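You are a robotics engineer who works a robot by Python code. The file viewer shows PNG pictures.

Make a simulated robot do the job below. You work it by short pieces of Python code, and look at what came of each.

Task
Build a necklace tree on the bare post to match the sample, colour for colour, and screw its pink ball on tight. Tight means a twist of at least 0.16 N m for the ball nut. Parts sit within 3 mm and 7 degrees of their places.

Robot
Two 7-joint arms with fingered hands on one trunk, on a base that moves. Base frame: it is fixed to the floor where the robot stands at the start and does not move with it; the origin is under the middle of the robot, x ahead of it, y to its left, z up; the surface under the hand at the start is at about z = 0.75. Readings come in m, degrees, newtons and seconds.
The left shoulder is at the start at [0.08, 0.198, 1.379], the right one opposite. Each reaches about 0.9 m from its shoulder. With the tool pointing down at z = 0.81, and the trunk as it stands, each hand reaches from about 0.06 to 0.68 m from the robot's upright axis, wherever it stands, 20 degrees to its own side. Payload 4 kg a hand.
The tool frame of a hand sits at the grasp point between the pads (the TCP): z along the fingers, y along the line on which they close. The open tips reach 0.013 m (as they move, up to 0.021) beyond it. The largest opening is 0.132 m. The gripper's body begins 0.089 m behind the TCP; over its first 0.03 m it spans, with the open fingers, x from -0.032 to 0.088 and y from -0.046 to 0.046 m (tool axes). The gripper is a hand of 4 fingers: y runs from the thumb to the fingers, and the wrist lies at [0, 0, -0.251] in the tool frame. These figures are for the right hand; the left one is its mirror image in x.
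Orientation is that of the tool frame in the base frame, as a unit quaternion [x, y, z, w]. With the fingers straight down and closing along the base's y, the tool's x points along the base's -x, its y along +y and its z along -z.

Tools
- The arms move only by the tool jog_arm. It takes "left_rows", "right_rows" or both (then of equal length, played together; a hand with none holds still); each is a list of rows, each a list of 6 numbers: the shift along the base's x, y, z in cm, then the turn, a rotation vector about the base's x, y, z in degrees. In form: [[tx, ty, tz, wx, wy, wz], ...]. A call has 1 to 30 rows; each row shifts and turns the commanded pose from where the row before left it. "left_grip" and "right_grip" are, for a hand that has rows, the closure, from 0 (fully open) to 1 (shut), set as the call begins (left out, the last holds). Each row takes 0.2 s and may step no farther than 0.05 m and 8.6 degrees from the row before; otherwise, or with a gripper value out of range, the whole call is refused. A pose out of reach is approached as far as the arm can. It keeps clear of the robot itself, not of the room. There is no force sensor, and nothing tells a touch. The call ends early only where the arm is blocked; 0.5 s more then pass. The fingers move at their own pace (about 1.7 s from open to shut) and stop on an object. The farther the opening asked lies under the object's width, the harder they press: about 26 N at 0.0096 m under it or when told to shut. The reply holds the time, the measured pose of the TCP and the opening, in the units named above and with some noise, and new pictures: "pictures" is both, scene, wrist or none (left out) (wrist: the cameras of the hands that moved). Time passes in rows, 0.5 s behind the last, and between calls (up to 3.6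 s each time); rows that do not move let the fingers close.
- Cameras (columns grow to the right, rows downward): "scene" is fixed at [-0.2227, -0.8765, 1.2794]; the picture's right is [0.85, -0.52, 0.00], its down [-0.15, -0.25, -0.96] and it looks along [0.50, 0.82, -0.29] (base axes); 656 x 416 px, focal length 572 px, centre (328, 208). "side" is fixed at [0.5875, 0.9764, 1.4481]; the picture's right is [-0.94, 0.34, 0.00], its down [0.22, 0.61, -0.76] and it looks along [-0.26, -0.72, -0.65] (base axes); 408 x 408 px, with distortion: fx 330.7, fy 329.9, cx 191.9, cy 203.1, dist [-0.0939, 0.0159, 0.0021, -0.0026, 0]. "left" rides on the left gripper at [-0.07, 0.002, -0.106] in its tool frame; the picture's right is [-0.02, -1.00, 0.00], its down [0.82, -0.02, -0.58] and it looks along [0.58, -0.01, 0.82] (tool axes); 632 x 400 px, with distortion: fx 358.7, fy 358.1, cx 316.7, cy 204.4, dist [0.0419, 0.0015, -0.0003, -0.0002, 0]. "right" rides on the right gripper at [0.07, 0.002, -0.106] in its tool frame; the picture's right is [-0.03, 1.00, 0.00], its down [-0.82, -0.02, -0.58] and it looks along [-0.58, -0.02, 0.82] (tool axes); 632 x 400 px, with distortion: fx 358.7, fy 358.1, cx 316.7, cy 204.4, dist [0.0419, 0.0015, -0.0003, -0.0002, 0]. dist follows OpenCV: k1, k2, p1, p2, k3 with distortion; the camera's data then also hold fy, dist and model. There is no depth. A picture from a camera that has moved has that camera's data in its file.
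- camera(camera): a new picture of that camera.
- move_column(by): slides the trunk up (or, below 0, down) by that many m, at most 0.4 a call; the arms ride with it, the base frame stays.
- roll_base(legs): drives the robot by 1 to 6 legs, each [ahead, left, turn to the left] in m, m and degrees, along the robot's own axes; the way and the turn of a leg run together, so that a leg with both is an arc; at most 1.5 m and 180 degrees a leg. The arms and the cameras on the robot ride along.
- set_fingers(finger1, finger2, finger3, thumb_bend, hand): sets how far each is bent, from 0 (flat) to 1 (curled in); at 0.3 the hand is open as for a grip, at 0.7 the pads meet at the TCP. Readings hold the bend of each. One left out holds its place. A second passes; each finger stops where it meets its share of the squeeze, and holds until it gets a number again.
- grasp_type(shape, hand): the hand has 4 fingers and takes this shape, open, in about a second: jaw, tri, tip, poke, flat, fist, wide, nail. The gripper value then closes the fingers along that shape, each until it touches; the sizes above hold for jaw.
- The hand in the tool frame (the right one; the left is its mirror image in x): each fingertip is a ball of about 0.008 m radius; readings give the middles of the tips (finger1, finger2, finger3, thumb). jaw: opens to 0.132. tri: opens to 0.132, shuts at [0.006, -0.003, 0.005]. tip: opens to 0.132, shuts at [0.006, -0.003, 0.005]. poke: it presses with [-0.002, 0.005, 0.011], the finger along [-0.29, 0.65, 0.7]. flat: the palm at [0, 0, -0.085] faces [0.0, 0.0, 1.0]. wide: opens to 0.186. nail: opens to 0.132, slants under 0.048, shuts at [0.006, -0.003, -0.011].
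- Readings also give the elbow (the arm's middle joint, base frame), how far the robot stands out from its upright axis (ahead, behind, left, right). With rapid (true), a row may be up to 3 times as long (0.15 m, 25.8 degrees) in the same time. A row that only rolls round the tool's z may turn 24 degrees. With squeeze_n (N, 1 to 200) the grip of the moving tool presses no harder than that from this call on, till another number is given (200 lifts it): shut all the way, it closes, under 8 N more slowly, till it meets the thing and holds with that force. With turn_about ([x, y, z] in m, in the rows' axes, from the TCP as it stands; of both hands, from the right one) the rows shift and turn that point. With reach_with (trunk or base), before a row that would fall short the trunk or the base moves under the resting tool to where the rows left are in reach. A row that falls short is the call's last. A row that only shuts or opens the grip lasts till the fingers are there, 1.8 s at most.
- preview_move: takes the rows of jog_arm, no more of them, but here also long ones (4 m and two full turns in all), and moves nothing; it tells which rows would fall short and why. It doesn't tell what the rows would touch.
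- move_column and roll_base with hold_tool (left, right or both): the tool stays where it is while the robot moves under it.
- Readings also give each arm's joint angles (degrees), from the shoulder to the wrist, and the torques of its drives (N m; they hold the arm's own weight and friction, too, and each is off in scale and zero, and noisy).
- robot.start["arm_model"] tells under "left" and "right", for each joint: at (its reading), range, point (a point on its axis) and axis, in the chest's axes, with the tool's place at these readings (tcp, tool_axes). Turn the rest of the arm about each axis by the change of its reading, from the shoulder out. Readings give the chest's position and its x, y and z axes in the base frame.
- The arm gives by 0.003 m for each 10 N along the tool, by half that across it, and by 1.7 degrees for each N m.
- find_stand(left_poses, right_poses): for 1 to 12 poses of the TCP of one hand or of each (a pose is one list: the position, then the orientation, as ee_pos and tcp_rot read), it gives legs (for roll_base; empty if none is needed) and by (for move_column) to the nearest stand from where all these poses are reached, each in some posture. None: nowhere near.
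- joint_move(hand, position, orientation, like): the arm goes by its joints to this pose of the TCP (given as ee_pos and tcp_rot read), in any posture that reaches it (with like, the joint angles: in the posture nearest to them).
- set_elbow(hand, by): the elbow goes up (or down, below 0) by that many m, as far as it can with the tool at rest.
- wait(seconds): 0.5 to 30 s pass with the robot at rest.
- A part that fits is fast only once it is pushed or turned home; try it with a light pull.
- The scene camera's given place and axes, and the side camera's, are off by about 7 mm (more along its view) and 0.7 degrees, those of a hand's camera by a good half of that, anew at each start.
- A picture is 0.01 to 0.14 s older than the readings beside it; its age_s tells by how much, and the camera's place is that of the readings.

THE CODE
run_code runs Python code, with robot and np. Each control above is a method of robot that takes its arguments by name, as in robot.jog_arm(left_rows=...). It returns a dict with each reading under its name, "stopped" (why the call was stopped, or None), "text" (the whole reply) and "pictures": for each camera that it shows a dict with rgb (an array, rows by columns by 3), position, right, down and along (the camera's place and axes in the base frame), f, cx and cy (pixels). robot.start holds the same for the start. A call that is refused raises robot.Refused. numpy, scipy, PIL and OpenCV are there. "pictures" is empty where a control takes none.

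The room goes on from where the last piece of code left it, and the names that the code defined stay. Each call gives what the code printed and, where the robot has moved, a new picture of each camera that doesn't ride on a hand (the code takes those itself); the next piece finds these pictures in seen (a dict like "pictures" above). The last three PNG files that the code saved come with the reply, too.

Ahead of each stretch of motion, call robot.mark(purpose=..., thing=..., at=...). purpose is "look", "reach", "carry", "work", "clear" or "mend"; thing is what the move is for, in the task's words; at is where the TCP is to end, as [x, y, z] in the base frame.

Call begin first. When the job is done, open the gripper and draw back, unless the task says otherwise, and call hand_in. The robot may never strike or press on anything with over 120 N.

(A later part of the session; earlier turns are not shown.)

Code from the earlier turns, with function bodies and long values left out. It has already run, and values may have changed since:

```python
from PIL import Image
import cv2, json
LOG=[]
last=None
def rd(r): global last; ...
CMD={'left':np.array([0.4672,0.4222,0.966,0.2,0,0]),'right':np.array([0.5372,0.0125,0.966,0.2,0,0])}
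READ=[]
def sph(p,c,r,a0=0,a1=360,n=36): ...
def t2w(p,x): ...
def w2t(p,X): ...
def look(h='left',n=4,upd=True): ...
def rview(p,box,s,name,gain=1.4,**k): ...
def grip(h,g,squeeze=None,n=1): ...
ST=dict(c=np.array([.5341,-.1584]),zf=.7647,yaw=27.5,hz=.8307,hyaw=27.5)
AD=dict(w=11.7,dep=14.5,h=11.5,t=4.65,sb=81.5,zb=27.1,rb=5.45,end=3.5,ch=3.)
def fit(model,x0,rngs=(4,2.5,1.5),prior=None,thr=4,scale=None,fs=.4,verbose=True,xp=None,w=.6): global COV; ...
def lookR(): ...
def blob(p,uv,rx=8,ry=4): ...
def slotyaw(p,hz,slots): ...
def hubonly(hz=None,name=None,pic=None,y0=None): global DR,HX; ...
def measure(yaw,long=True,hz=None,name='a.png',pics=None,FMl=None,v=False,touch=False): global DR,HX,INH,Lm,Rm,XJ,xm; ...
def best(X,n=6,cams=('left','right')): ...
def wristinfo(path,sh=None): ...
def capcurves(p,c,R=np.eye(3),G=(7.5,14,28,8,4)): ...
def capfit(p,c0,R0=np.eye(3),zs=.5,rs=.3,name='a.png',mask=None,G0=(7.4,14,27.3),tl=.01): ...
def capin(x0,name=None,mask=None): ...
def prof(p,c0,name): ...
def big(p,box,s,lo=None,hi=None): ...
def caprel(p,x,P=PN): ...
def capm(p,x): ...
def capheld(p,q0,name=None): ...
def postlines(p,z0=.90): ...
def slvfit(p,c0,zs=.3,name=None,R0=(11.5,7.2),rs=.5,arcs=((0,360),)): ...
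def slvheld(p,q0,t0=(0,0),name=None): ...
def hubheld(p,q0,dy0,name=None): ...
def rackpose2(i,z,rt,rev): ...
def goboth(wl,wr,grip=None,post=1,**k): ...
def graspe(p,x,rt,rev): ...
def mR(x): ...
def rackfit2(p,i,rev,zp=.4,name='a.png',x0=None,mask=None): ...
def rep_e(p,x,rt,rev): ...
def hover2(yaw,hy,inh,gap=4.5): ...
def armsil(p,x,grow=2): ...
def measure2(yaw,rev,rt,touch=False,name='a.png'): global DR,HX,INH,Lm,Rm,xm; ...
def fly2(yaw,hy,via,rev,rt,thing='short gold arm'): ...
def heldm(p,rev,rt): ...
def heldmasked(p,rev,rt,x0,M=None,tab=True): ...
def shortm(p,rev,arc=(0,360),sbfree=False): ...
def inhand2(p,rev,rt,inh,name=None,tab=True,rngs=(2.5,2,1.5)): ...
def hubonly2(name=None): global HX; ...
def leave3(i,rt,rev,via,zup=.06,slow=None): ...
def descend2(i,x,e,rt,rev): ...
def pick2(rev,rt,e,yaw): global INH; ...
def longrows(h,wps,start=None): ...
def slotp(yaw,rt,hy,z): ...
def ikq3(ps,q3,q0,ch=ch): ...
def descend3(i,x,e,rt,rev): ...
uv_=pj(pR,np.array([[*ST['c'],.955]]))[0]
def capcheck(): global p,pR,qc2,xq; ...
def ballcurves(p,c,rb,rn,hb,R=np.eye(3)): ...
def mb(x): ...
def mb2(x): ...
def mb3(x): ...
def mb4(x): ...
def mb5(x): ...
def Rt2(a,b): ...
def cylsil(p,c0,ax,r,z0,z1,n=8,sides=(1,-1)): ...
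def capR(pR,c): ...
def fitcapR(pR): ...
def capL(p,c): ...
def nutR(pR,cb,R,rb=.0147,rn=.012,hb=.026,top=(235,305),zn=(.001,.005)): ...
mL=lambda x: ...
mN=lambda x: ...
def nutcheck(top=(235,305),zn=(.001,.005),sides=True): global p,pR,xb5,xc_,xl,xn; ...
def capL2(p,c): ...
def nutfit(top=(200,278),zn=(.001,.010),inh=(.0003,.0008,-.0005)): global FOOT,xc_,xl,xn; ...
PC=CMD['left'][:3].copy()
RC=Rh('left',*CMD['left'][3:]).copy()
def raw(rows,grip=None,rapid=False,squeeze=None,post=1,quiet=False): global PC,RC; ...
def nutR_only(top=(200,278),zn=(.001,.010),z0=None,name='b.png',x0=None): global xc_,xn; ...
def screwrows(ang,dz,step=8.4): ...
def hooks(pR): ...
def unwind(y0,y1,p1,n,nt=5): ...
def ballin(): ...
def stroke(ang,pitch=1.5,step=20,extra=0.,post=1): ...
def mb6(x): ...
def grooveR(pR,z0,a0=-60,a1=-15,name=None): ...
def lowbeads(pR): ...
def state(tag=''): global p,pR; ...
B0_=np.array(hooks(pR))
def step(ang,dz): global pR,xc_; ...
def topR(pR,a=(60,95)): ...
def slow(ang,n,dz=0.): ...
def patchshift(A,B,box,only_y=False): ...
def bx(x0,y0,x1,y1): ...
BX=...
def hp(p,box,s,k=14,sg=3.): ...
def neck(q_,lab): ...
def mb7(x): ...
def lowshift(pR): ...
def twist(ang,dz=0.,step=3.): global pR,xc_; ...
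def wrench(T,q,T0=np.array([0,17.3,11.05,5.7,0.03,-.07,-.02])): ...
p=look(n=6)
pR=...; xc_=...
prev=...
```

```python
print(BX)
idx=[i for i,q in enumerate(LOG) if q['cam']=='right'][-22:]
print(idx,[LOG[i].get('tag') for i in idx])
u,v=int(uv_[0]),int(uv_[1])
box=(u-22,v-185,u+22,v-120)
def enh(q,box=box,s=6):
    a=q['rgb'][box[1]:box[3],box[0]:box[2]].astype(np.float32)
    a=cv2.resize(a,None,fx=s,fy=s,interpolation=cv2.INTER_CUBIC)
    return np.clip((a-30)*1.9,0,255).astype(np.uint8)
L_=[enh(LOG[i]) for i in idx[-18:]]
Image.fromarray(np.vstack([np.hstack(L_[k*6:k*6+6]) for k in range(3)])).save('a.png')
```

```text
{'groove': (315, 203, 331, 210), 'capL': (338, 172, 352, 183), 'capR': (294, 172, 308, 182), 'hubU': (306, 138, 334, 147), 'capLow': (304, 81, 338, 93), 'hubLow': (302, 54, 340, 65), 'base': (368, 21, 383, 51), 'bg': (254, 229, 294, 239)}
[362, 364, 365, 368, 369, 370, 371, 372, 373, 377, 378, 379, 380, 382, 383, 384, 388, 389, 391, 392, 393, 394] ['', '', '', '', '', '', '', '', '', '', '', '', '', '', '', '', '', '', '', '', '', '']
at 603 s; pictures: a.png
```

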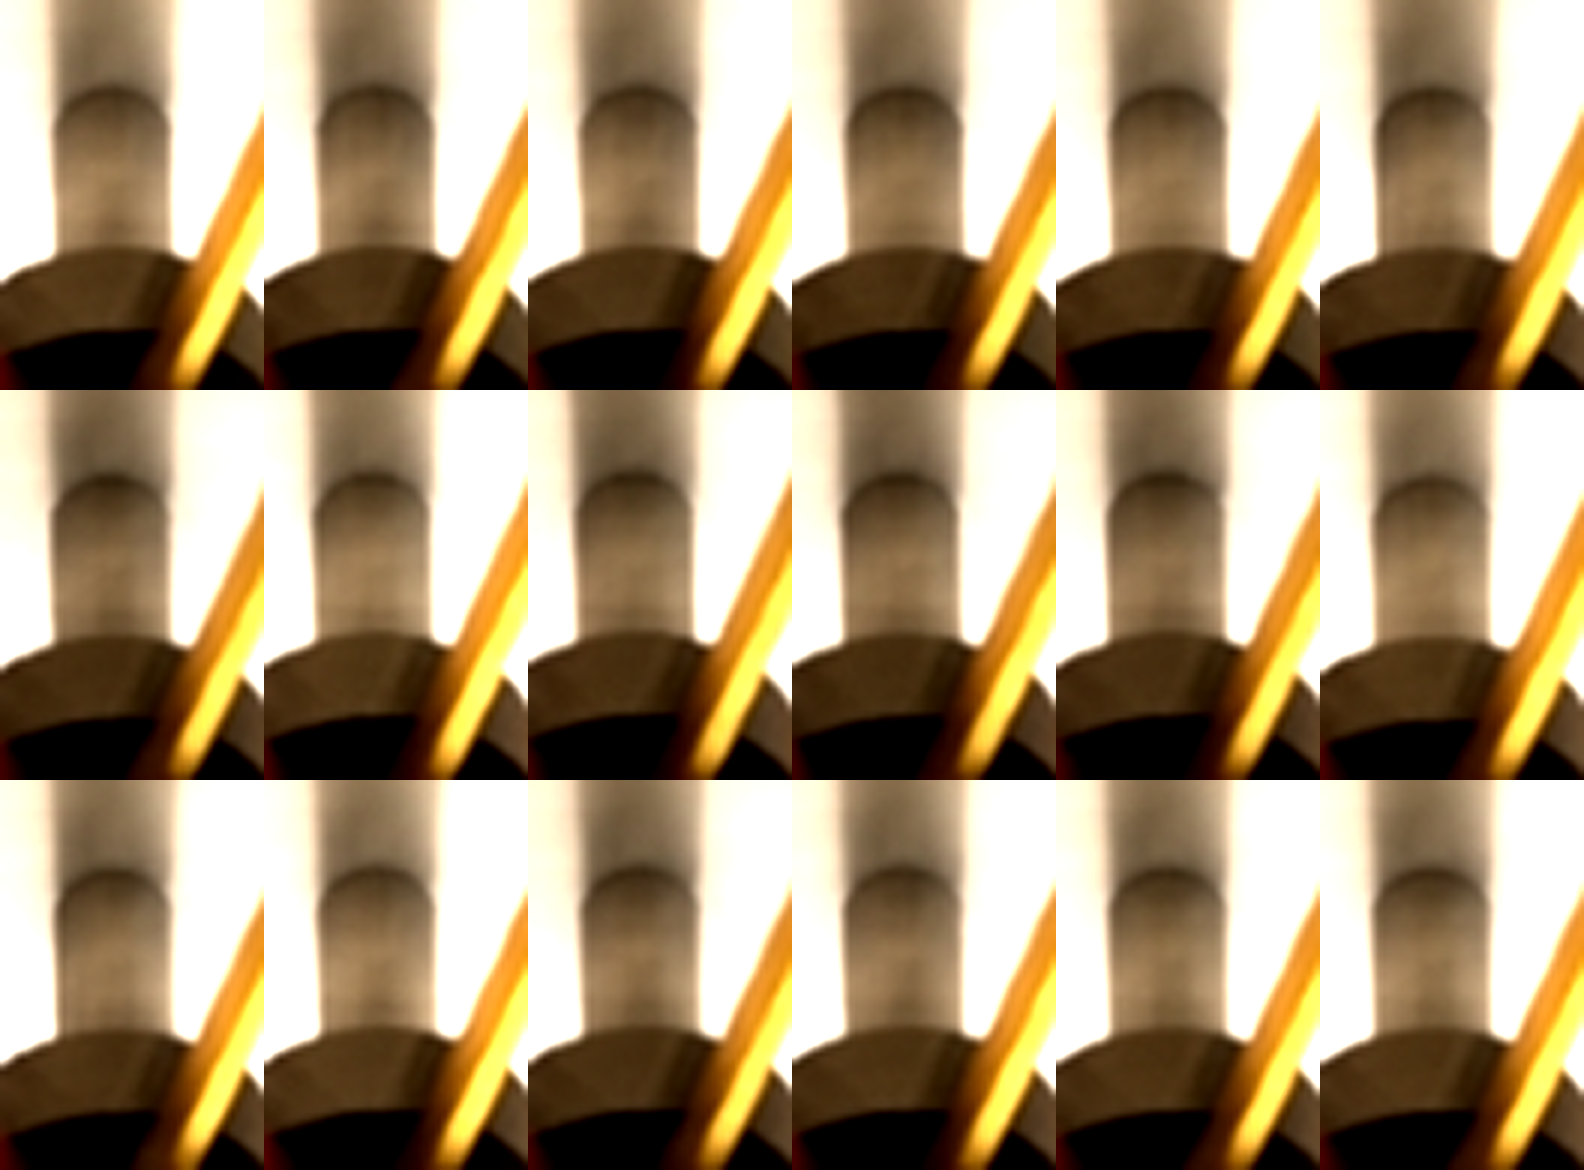

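```python
box=(303,180,345,232)
def enh(q,box=box,s=6):
    a=q['rgb'][box[1]:box[3],box[0]:box[2]].astype(np.float32)[::-1,::-1]
    a=cv2.resize(np.ascontiguousarray(a),None,fx=s,fy=s,interpolation=cv2.INTER_CUBIC)
    return np.clip((a-20)*1.7,0,255).astype(np.uint8)
L_=[enh(LOG[i]) for i in idx[-18:]]
Image.fromarray(np.vstack([np.hstack(L_[k*6:k*6+6]) for k in range(3)])).save('a.png')
for i in idx[-18:]:
    print(i,{k:patchshift(LOG[idx[-18]],LOG[i],b).round(2).tolist() for k,b in BX.items() if k in('groove','capL','capR','hubU','base')})
```

```text
369 {'groove': [0.0, 0.0], 'capL': [0.0, 0.0], 'capR': [0.0, 0.0], 'hubU': [0.0, 0.0], 'base': [0.0, 0.0]}
370 {'groove': [0.43, -0.19], 'capL': [-0.13, -0.03], 'capR': [-0.04, -0.11], 'hubU': [-0.16, -0.15], 'base': [-0.18, -0.16]}
371 {'groove': [-0.5, 0.04], 'capL': [-0.25, 0.06], 'capR': [-0.14, -0.04], 'hubU': [-0.26, -0.09], 'base': [-0.28, -0.12]}
372 {'groove': [-0.79, 0.14], 'capL': [-0.05, 0.12], 'capR': [0.05, 0.1], 'hubU': [-0.04, 0.06], 'base': [-0.06, 0.15]}
373 {'groove': [-0.82, 0.14], 'capL': [-0.06, 0.09], 'capR': [0.03, 0.1], 'hubU': [-0.04, 0.07], 'base': [-0.06, 0.14]}
377 {'groove': [-3.71, -0.62], 'capL': [0.35, 0.25], 'capR': [0.3, 0.12], 'hubU': [0.1, 0.23], 'base': [0.08, 0.27]}
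378 {'groove': [-0.81, -0.11], 'capL': [-0.37, -0.21], 'capR': [-0.21, -0.29], 'hubU': [-0.36, -0.3], 'base': [-0.32, -0.4]}
379 {'groove': [-1.72, -0.32], 'capL': [-0.96, -0.61], 'capR': [-0.69, -0.6], 'hubU': [-0.91, -0.63], 'base': [-0.89, -0.78]}
380 {'groove': [-1.79, -0.65], 'capL': [-1.33, -0.67], 'capR': [-1.01, -0.73], 'hubU': [-1.18, -0.79], 'base': [-1.25, -0.91]}
382 {'groove': [-2.29, -0.32], 'capL': [-0.9, -0.43], 'capR': [-0.69, -0.46], 'hubU': [-0.76, -0.52], 'base': [-0.79, -0.58]}
383 {'groove': [-1.24, -0.44], 'capL': [-0.55, -0.6], 'capR': [-0.49, -0.6], 'hubU': [-0.55, -0.68], 'base': [-0.43, -0.86]}
384 {'groove': [-0.85, 0.1], 'capL': [-0.18, 0.04], 'capR': [-0.13, 0.01], 'hubU': [-0.23, -0.06], 'base': [-0.25, 0.01]}
388 {'groove': [5.15, 0.04], 'capL': [0.49, 0.47], 'capR': [0.3, 0.24], 'hubU': [0.09, 0.34], 'base': [0.12, 0.48]}
389 {'groove': [-4.74, 0.4], 'capL': [0.11, -0.03], 'capR': [0.04, -0.03], 'hubU': [0.04, 0.0], 'base': [0.09, -0.02]}
391 {'groove': [-1.61, 0.02], 'capL': [0.02, 0.15], 'capR': [-0.1, 0.02], 'hubU': [-0.12, -0.04], 'base': [-0.02, 0.04]}
392 {'groove': [-1.75, -0.09], 'capL': [-0.38, 0.01], 'capR': [-0.14, -0.04], 'hubU': [-0.34, -0.05], 'base': [-0.34, 0.02]}
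393 {'groove': [-1.68, 0.23], 'capL': [0.04, 0.29], 'capR': [-0.04, 0.12], 'hubU': [-0.2, 0.16], 'base': [-0.17, 0.37]}
394 {'groove': [-1.68, 0.23], 'capL': [0.04, 0.29], 'capR': [-0.05, 0.12], 'hubU': [-0.2, 0.16], 'base': [-0.17, 0.37]}
at 603 s; pictures: a.png
```

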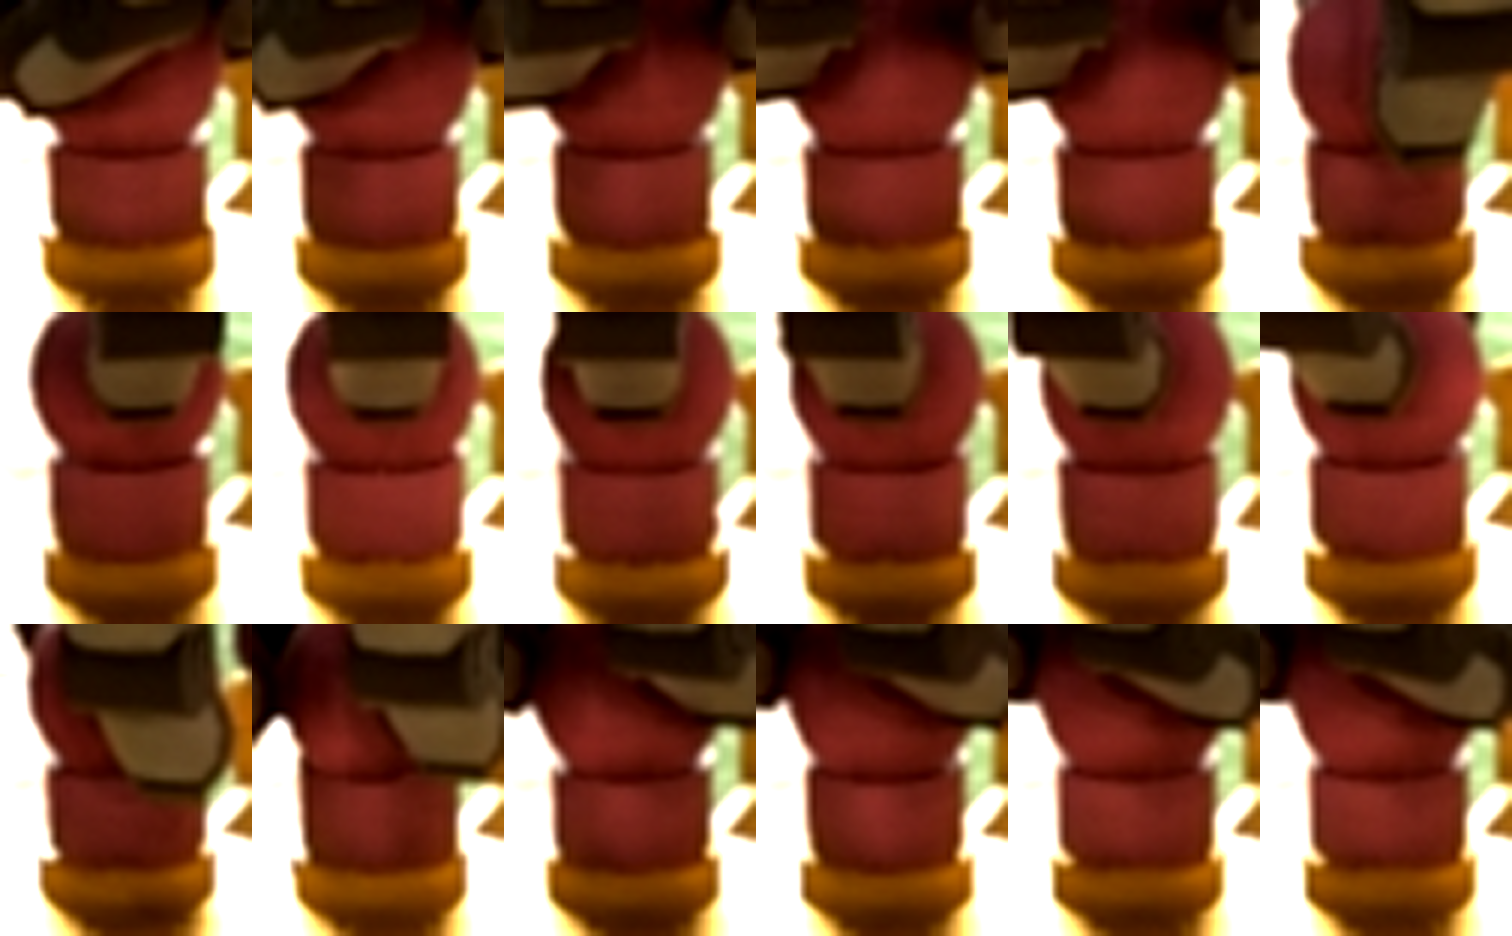

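```python
s=-17.4*RC[:,0]+0.6*RC[:,1]; s[2]=1.0
robot.mark(purpose="mend",thing="pink ball nut: pads slid off, regrip head-on",at=(PC+s/1000).round(4).tolist())
r=raw([[0]*6,list(s*.5)+[0,0,0],list(s*.5)+[0,0,0]],grip=.70,post=1)
CMD['left']=np.r_[PC,CMD['left'][3],0,0]
print(r['left_fingertips'])
def ballpos(prior=(.018,0,.006)):
    global p,pR,xc_
    pR=lookR(); p=look(n=3); xc_,_=fitcapR(pR)
    x=fit(lambda x:[(p,sph(p,x/1000,.01455,0,360,48))],t2w(p,np.array(prior))*1000,rngs=(8,4,2),prior=[2,2,3],thr=2,verbose=False)
    print('cap',xc_.round(2),'beads',(np.array(hooks(pR))-B0_).round(1),'ball in tool',(w2t(p,x/1000)*1000).round(1),'world',x.round(1)); return x
x=ballpos()
rview(pR,(int(uv_[0])-110,int(uv_[1])-190,int(uv_[0])+110,int(uv_[1])+50),4,'b.png')
Image.fromarray(p['rgb']).resize((1264,800),Image.LANCZOS).save('a.png')
```

```text
t 604.3 pos [0.5172, -0.1541, 0.9784] cmd [ 0.5165 -0.1538  0.9771] q [-32.5, 22.8, 55.1, 31.8, 54.6, -140.9, -22.8] 
 tq [0.03, 16.89, 10.86, 5.45, 0.1, -0.08, -0.03] w 0.0406 None
[[-0.0188, 0.0279, 0.0045], [0.0187, 0.0265, 0.0051], [0.0175, -0.0277, 0.0054], [-0.019, -0.0274, 0.0044]]
cap [1.33 1.89] beads [ 2.2 -3.1 -2.2 -2.2  6.4] ball in tool [18.1 -0.4  5.8] world [ 533.6 -158.4  973.1]
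at 604 s; pictures: scene, side, b.png, a.png
```

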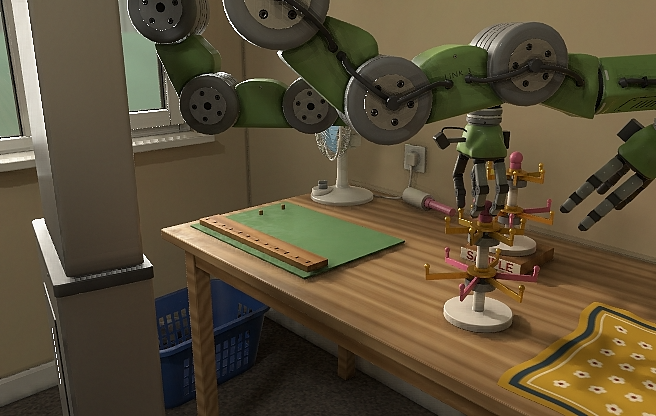

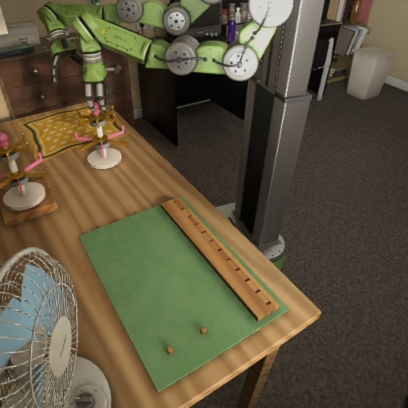

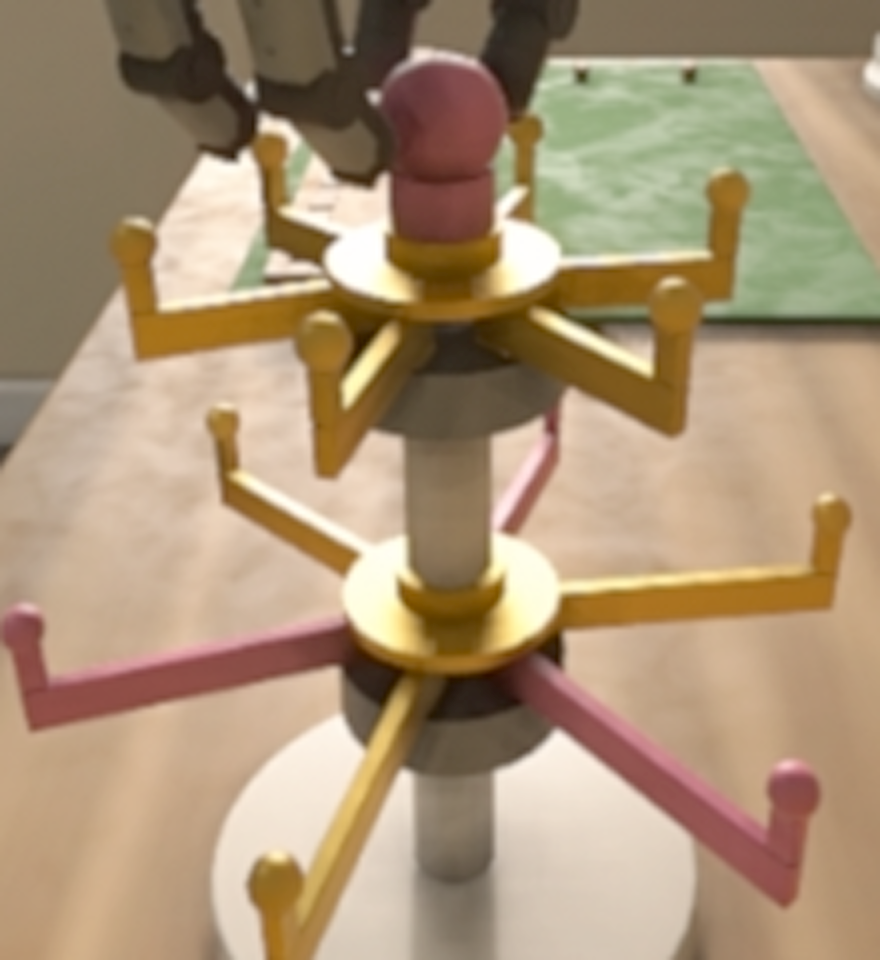

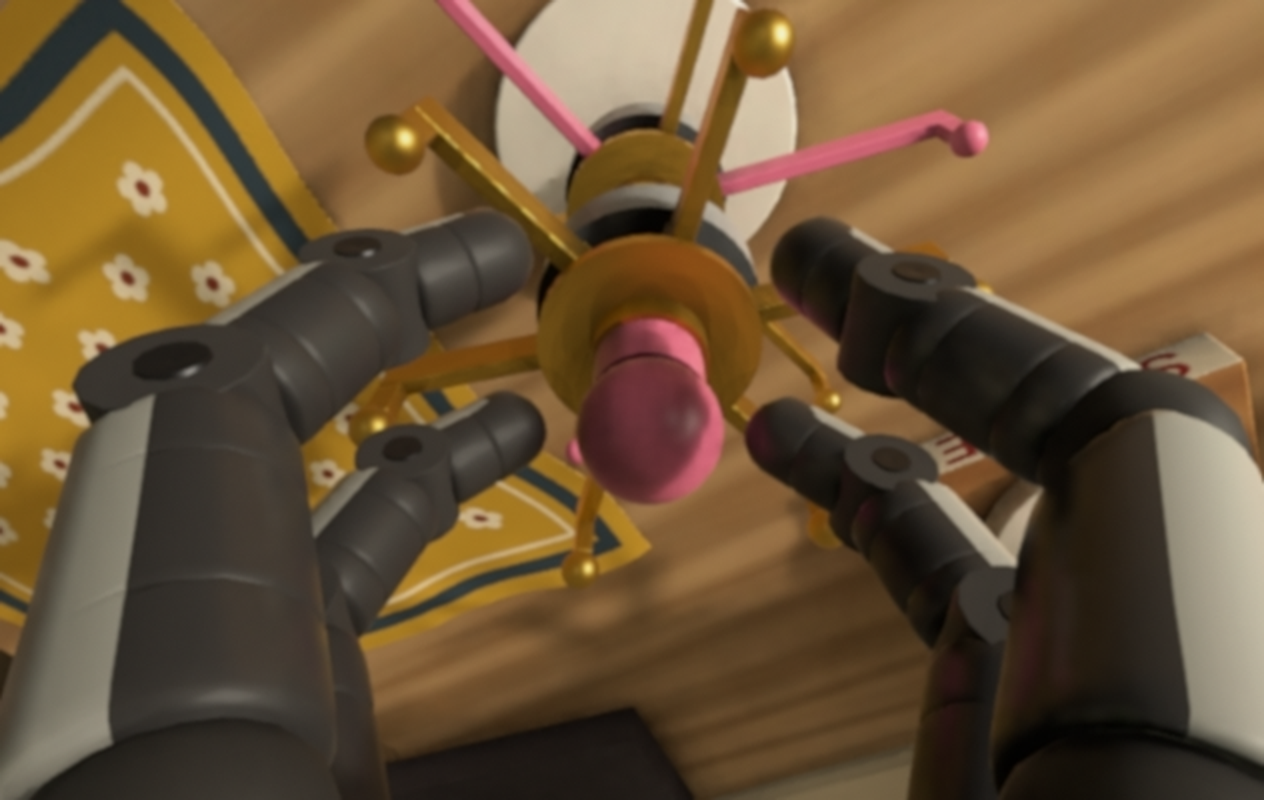

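```python
robot.mark(purpose="work",thing="pink ball nut (last tightening)",at=PC.round(4).tolist())
T0_=np.array([0.03,16.95,10.9,5.5,0.05,-0.08,-0.03])
r=rd(robot.set_fingers(finger2=0.75,finger3=0.75,hand='left'))
print(r['time_s'],r['left_ee_pos'],r['left_bend'],r['left_fingertips'],r['left_joint torques'],r['stopped'])
print('wrench',wrench(r['left_joint torques'],r['left_joint angles'],T0_))
x=ballpos()
rview(pR,(int(uv_[0])-110,int(uv_[1])-190,int(uv_[0])+110,int(uv_[1])+50),4,'b.png')
Image.fromarray(p['rgb']).resize((1264,800),Image.LANCZOS).save('a.png')
```

```text
605.2 [0.5174, -0.1536, 0.9785] [0.58, 0.63, 0.62, 0.57] [[-0.0188, 0.0279, 0.0045], [0.0175, 0.019, 0.0051], [0.0174, -0.0208, 0.0044], [-0.019, -0.0274, 0.0044]] [-0.26, 16.96, 11.74, 5.75, 0.18, 0.04, -0.02] None
wrench [-0.419 -0.446  1.21   0.021]
cap [0.85 2.5 ] beads [ 3.2 -0.5 -2.4 -2.1  5.5] ball in tool [17.4 -0.2  5.2] world [ 534.9 -158.4  973.1]
at 605 s; pictures: scene, side, b.png, a.png
```

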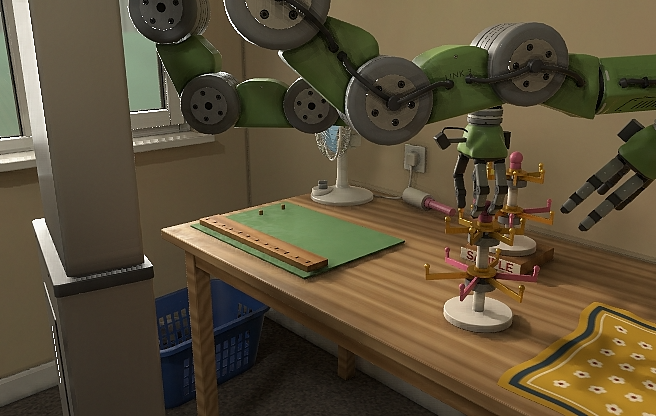

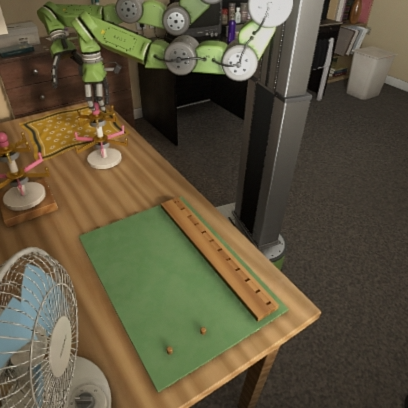

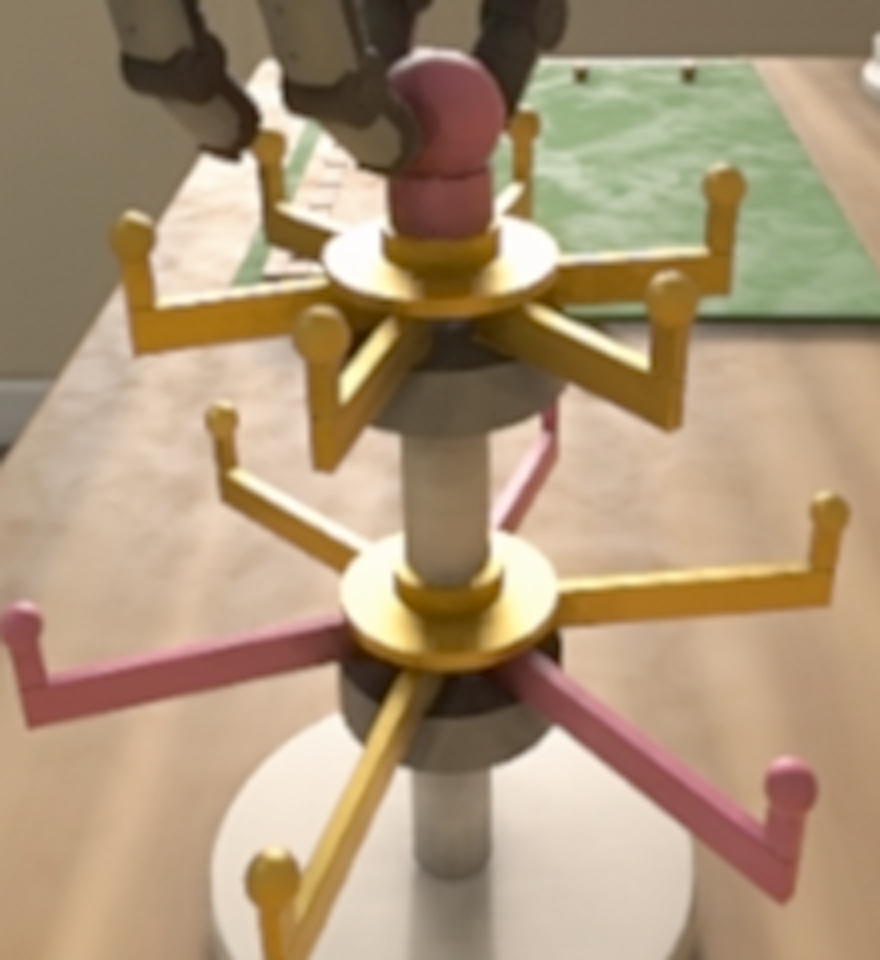

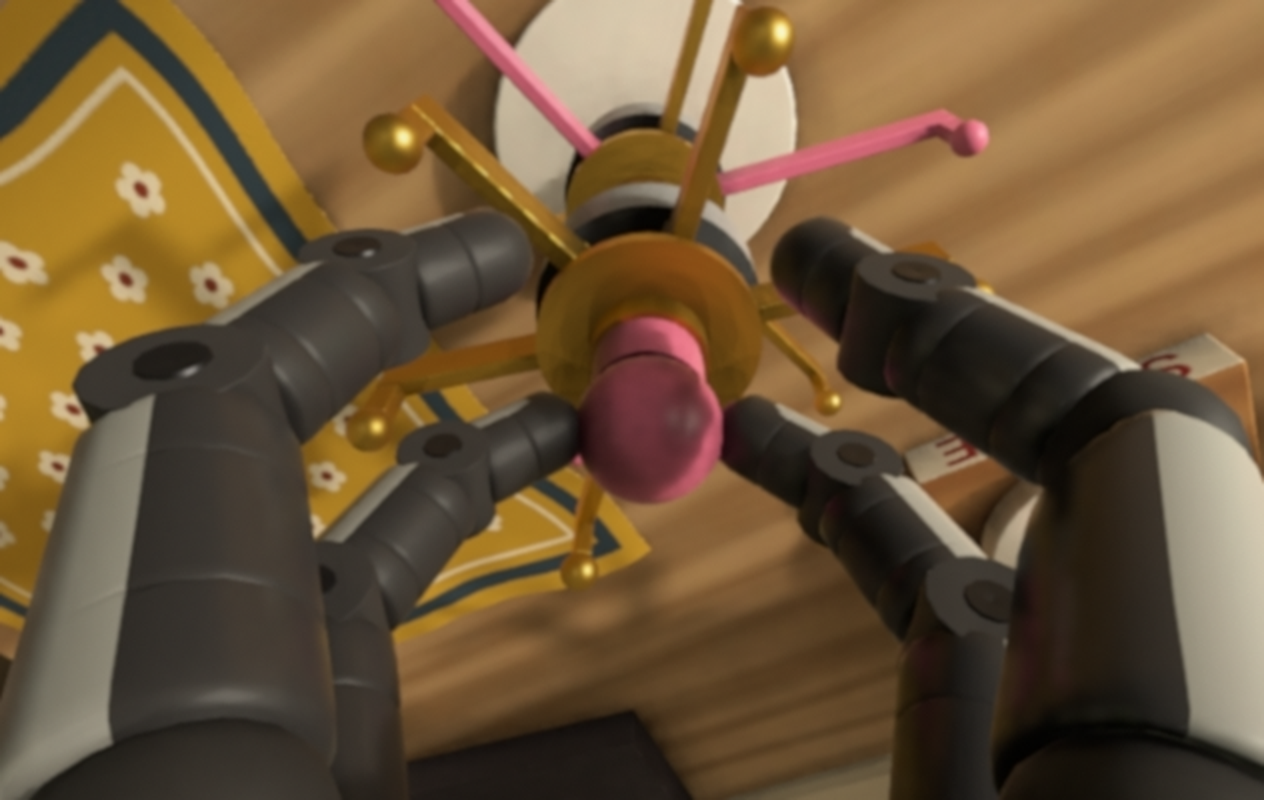

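```python
WR=[]
def tw(ang=-5,dz=0.):
    t,b=twist(ang,dz,step=2.6)
    w=wrench(last['left_joint torques'],last['left_joint angles'],T0_); WR.append(w)
    print('      wrench',w,'cap',xc_.round(2),'pos',last['left_ee_pos'],'cmd',PC.round(4)); return w,b
for i in range(4):
    w,b=tw()
    if abs(w[3])>0.32 or b[3]<-5: break
p=look(n=2)
rview(pR,(int(uv_[0])-110,int(uv_[1])-190,int(uv_[0])+110,int(uv_[1])+50),4,'b.png')
Image.fromarray(p['rgb']).resize((1264,800),Image.LANCZOS).save('a.png')
```

```text
t 606.1 yaw -205.0 z 0.9775 tq [0.9, 18.02, 11.38, 5.95, -0.23, 0.02, -0.08] beads [ 2.8 -0.4 -2.4 -2.1  5.6] low px [ 0.  -0.1] 
     [[-0.0188, 0.0279, 0.0045], [0.0175, 0.019, 0.0051], [0.0174, -0.0208, 0.0044], [-0.019, -0.0274, 0.0044]]
      wrench [ 3.202 -0.418 -0.195 -0.067] cap [1.  2.3] pos [0.5187, -0.1519, 0.9775] cmd [ 0.5171 -0.1524  0.9771]
t 606.7 yaw -210.0 z 0.9814 tq [0.52, 14.95, 9.82, 5.14, -0.13, -0.18, -0.06] beads [ 2.6 -0.8 -2.3 -2.1  5.6] low px [0. 0.] 
     [[-0.0188, 0.0279, 0.0045], [0.0175, 0.0185, 0.0055], [0.0185, -0.0209, 0.0052], [-0.019, -0.0274, 0.0044]]
      wrench [ 1.091  0.324 -2.28  -0.045] cap [1.03 2.37] pos [0.5201, -0.1506, 0.9814] cmd [ 0.5179 -0.151   0.9771]
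t 607.4 yaw -215.0 z 0.9811 tq [0.33, 15.01, 9.13, 4.7, 0.16, -0.29, -0.07] beads [ 2.4 -0.8 -2.5 -2.1  3.6] low px [ 0.  -0.1] 
     [[-0.0188, 0.0279, 0.0045], [0.0175, 0.0185, 0.0055], [0.0185, -0.0209, 0.0052], [-0.019, -0.0274, 0.0044]]
      wrench [-1.221  0.645 -2.484 -0.037] cap [1.12 2.19] pos [0.5196, -0.1492, 0.9811] cmd [ 0.5187 -0.1496  0.9771]
t 608.0 yaw -220.0 z 0.9807 tq [0.12, 14.4, 8.77, 3.7, 0.2, -0.28, -0.05] beads [ 2.8 -0.8 -2.4 -2.1  3.5] low px [ 0.1 -0.1] 
     [[-0.0188, 0.0279, 0.0045], [0.0184, 0.0181, 0.005], [0.0177, -0.0193, 0.0043], [-0.019, -0.0274, 0.0044]]
      wrench [-1.849  0.646 -3.992 -0.007] cap [1.02 2.35] pos [0.5215, -0.149, 0.9807] cmd [ 0.5197 -0.1484  0.9771]
at 608 s; pictures: scene, side, b.png, a.png
```

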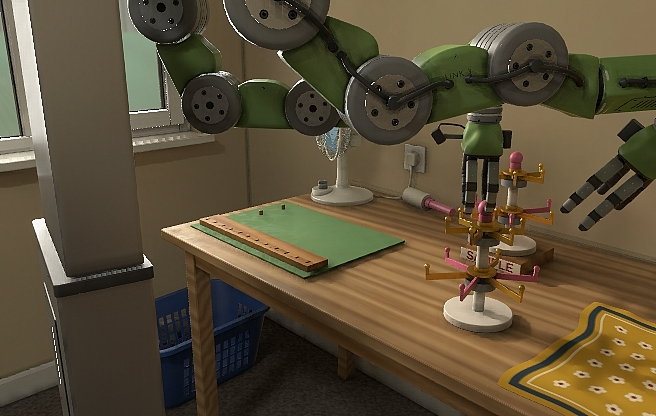

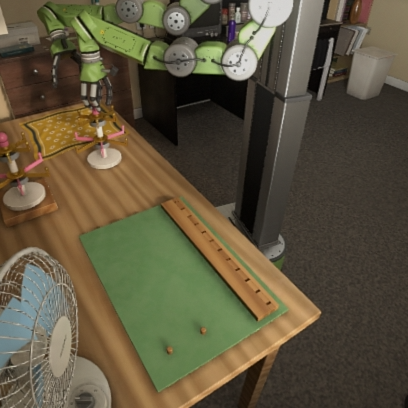

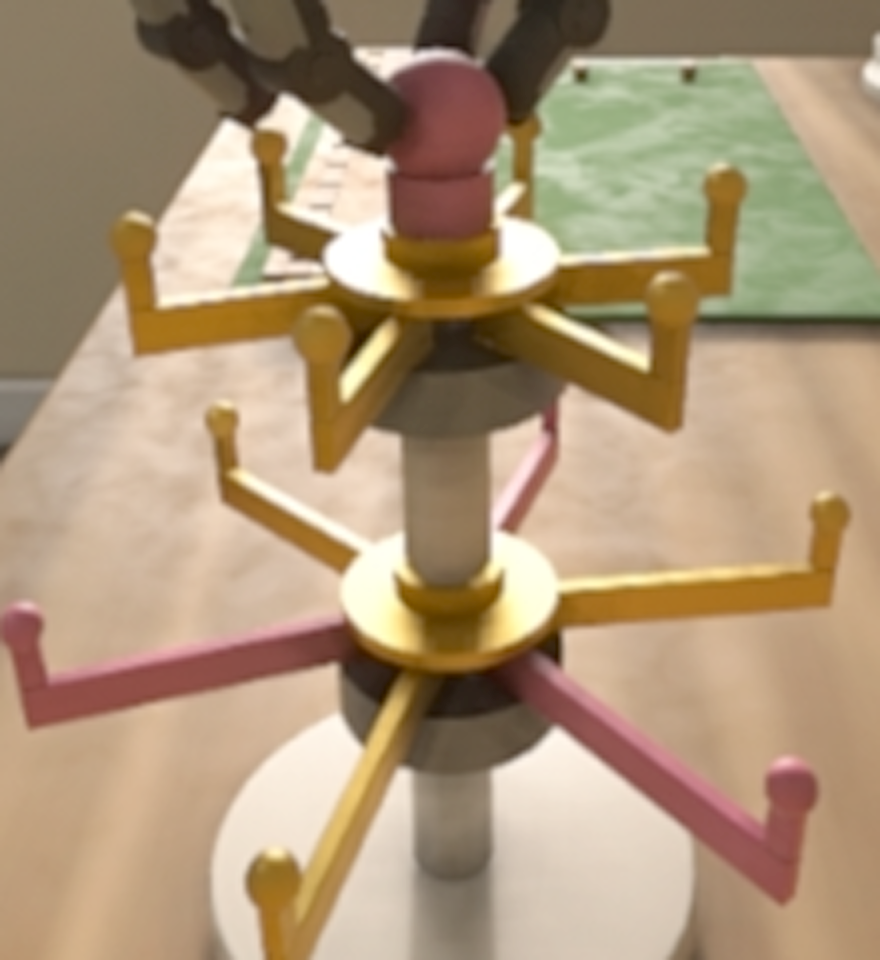

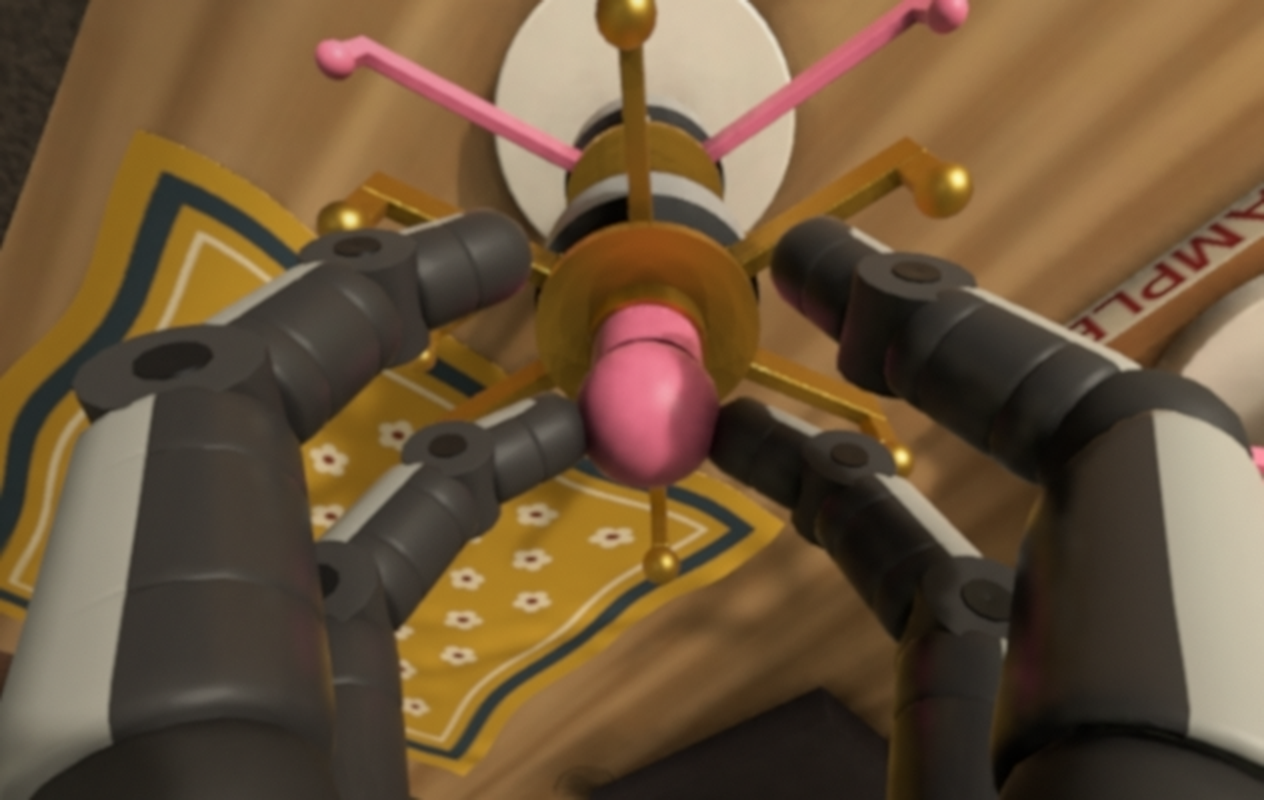

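```python
x=ballpos((.017,0,.008))
for i in [ -1]:
    print(last['left_ee_pos'],last['left_joint angles'])
# ball in the tool frame for the stored left pictures of the earlier, strong pinch
for i,q in enumerate(LOG):
    if i>=372 and q['cam']=='left':
        try:
            xx=fit(lambda x:[(q,sph(q,x/1000,.01455,0,360,48))],np.array([534.1,-158.4,973.1]),rngs=(8,4,2),prior=[2,2,3],thr=2,verbose=False)
            print(i,(w2t(q,xx/1000)*1000).round(1),xx.round(1))
        except Exception as e: print(i,e)
ii=[i for i,q in enumerate(LOG) if i>=372 and q['cam']=='left']
ims_=[cv2.resize(LOG[i]['rgb'][70:290,190:460],None,fx=1.5,fy=1.5,interpolation=cv2.INTER_CUBIC) for i in ii]
while len(ims_)%4: ims_.append(np.zeros_like(ims_[0]))
Image.fromarray(np.vstack([np.hstack(ims_[k:k+4]) for k in range(0,len(ims_),4)])).save('a.png'); print(ii)
```

```text
cap [1.02 2.36] beads [ 2.8 -0.8 -2.4 -2.1  3.5] ball in tool [17.  -0.   9.7] world [ 535.6 -159.6  972. ]
[0.5215, -0.149, 0.9807] [-31.8, 23.7, 52.4, 34.8, 56.4, -143.3, -41.3]
374 [0.5 0.6 9.4] [ 536.3 -159.1  972. ]
375 [0.4 1.6 5.3] [ 535.  -160.1  973.3]
376 [17.9  0.2  6. ] [ 534.8 -160.2  974.5]
381 [18.3 -0.4 10.5] [ 535.4 -160.6  972.3]
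385 [15.7 -0.2 10.1] [ 533.6 -159.4  973.3]
386 [18.9 -0.2 18.5] [ 537.8 -159.2  965.8]
387 [1.1 1.  5.4] [ 534.7 -158.5  973.6]
390 [2.5 0.8 6.9] [ 536.4 -160.1  971.8]
395 [-3.5 -0.2  4.2] [ 531.6 -157.7  976.5]
397 [18.1 -0.4  5.8] [ 533.6 -158.4  973.1]
399 [17.4 -0.2  5.2] [ 534.9 -158.4  973.2]
404 [17.1 -0.1  9.8] [ 535.7 -159.6  971.9]
406 [17.1 -0.1  9.8] [ 535.7 -159.6  971.9]
[374, 375, 376, 381, 385, 386, 387, 390, 395, 397, 399, 404, 406]
at 608 s; pictures: a.png
```

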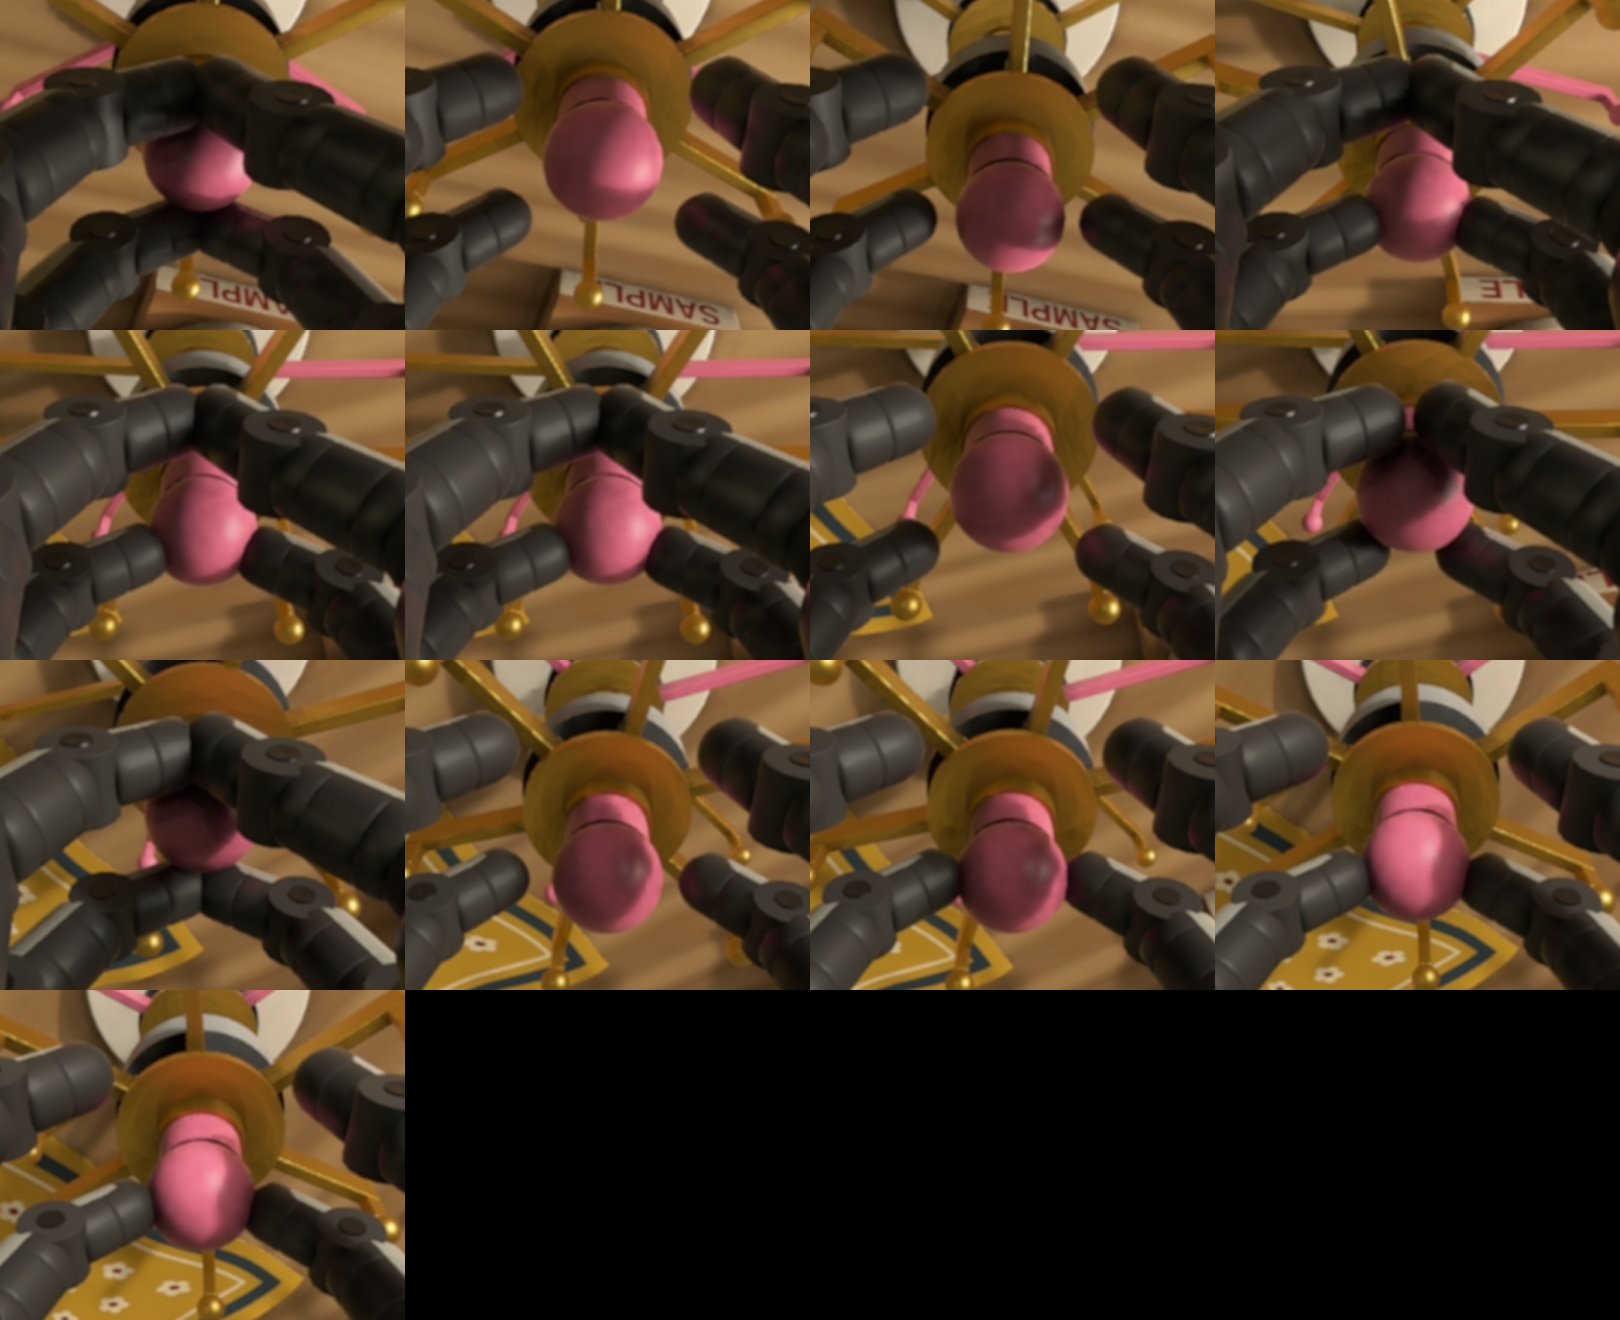

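```python
r=raw([[0,0,-1.8,0,0,0]],post=0); CMD['left']=np.r_[PC,CMD['left'][3],0,0]
x=ballpos((.017,0,.007))
```

```text
t 608.3 pos [0.5218, -0.149, 0.9804] cmd [ 0.5197 -0.1484  0.9753] q [-31.7, 23.8, 52.3, 34.8, 56.4, -143.2, -41.6] 
 tq [0.61, 14.12, 8.46, 3.89, -0.16, -0.22, -0.09] w 0.0411 None
cap [1.2  2.28] beads [ 2.7 -0.8 -2.5 -2.1  5.6] ball in tool [15.9  0.5  7.8] world [ 534.6 -159.3  973.7]
at 608 s; pictures: scene, side
```

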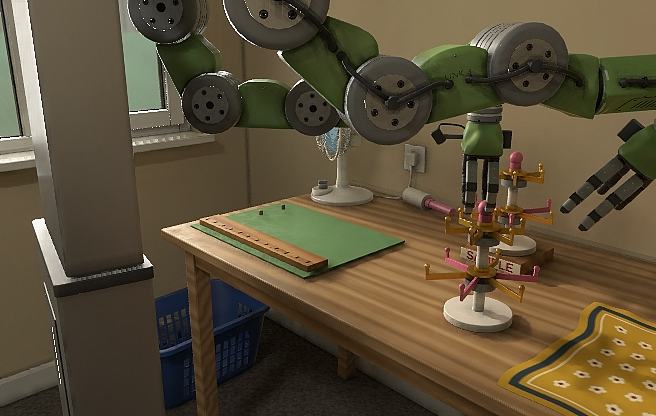

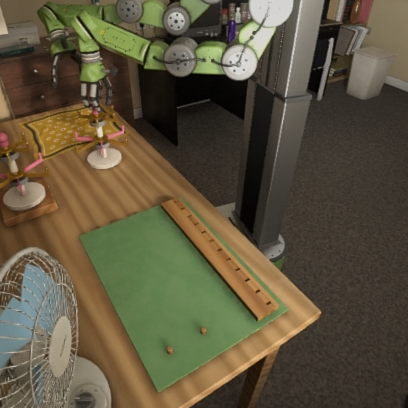

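```python
r=grip('left',1.0,squeeze=200)
print(r['time_s'],r['left_ee_pos'],r['left_bend'],r['left_joint torques'])
print('wrench',wrench(r['left_joint torques'],r['left_joint angles'],T0_))
x=ballpos((.017,0,.007))
rview(pR,(int(uv_[0])-110,int(uv_[1])-190,int(uv_[0])+110,int(uv_[1])+50),4,'b.png')
Image.fromarray(p['rgb']).resize((1264,800),Image.LANCZOS).save('a.png')
```

```text
grip 0.0041 jaw [[-0.0178, 0.0065, 0.0052], [0.0181, 0.0193, 0.005], [0.0178, -0.02, 0.0051], [-0.0187, -0.0021, 0.0033]] None
610.4 [0.5224, -0.1495, 0.9751] [0.71, 0.64, 0.63, 0.7] [-0.11, 18.04, 11.86, 5.98, -0.01, -0.09, -0.06]
wrench [ 0.18   0.078  1.725 -0.033]
cap [0.59 2.69] beads [ 3.6 -1.2 -2.4 -2.1  5.2] ball in tool [14.4  0.6  2.3] world [ 532.4 -158.4  975. ]
at 610 s; pictures: scene, side, b.png, a.png
```

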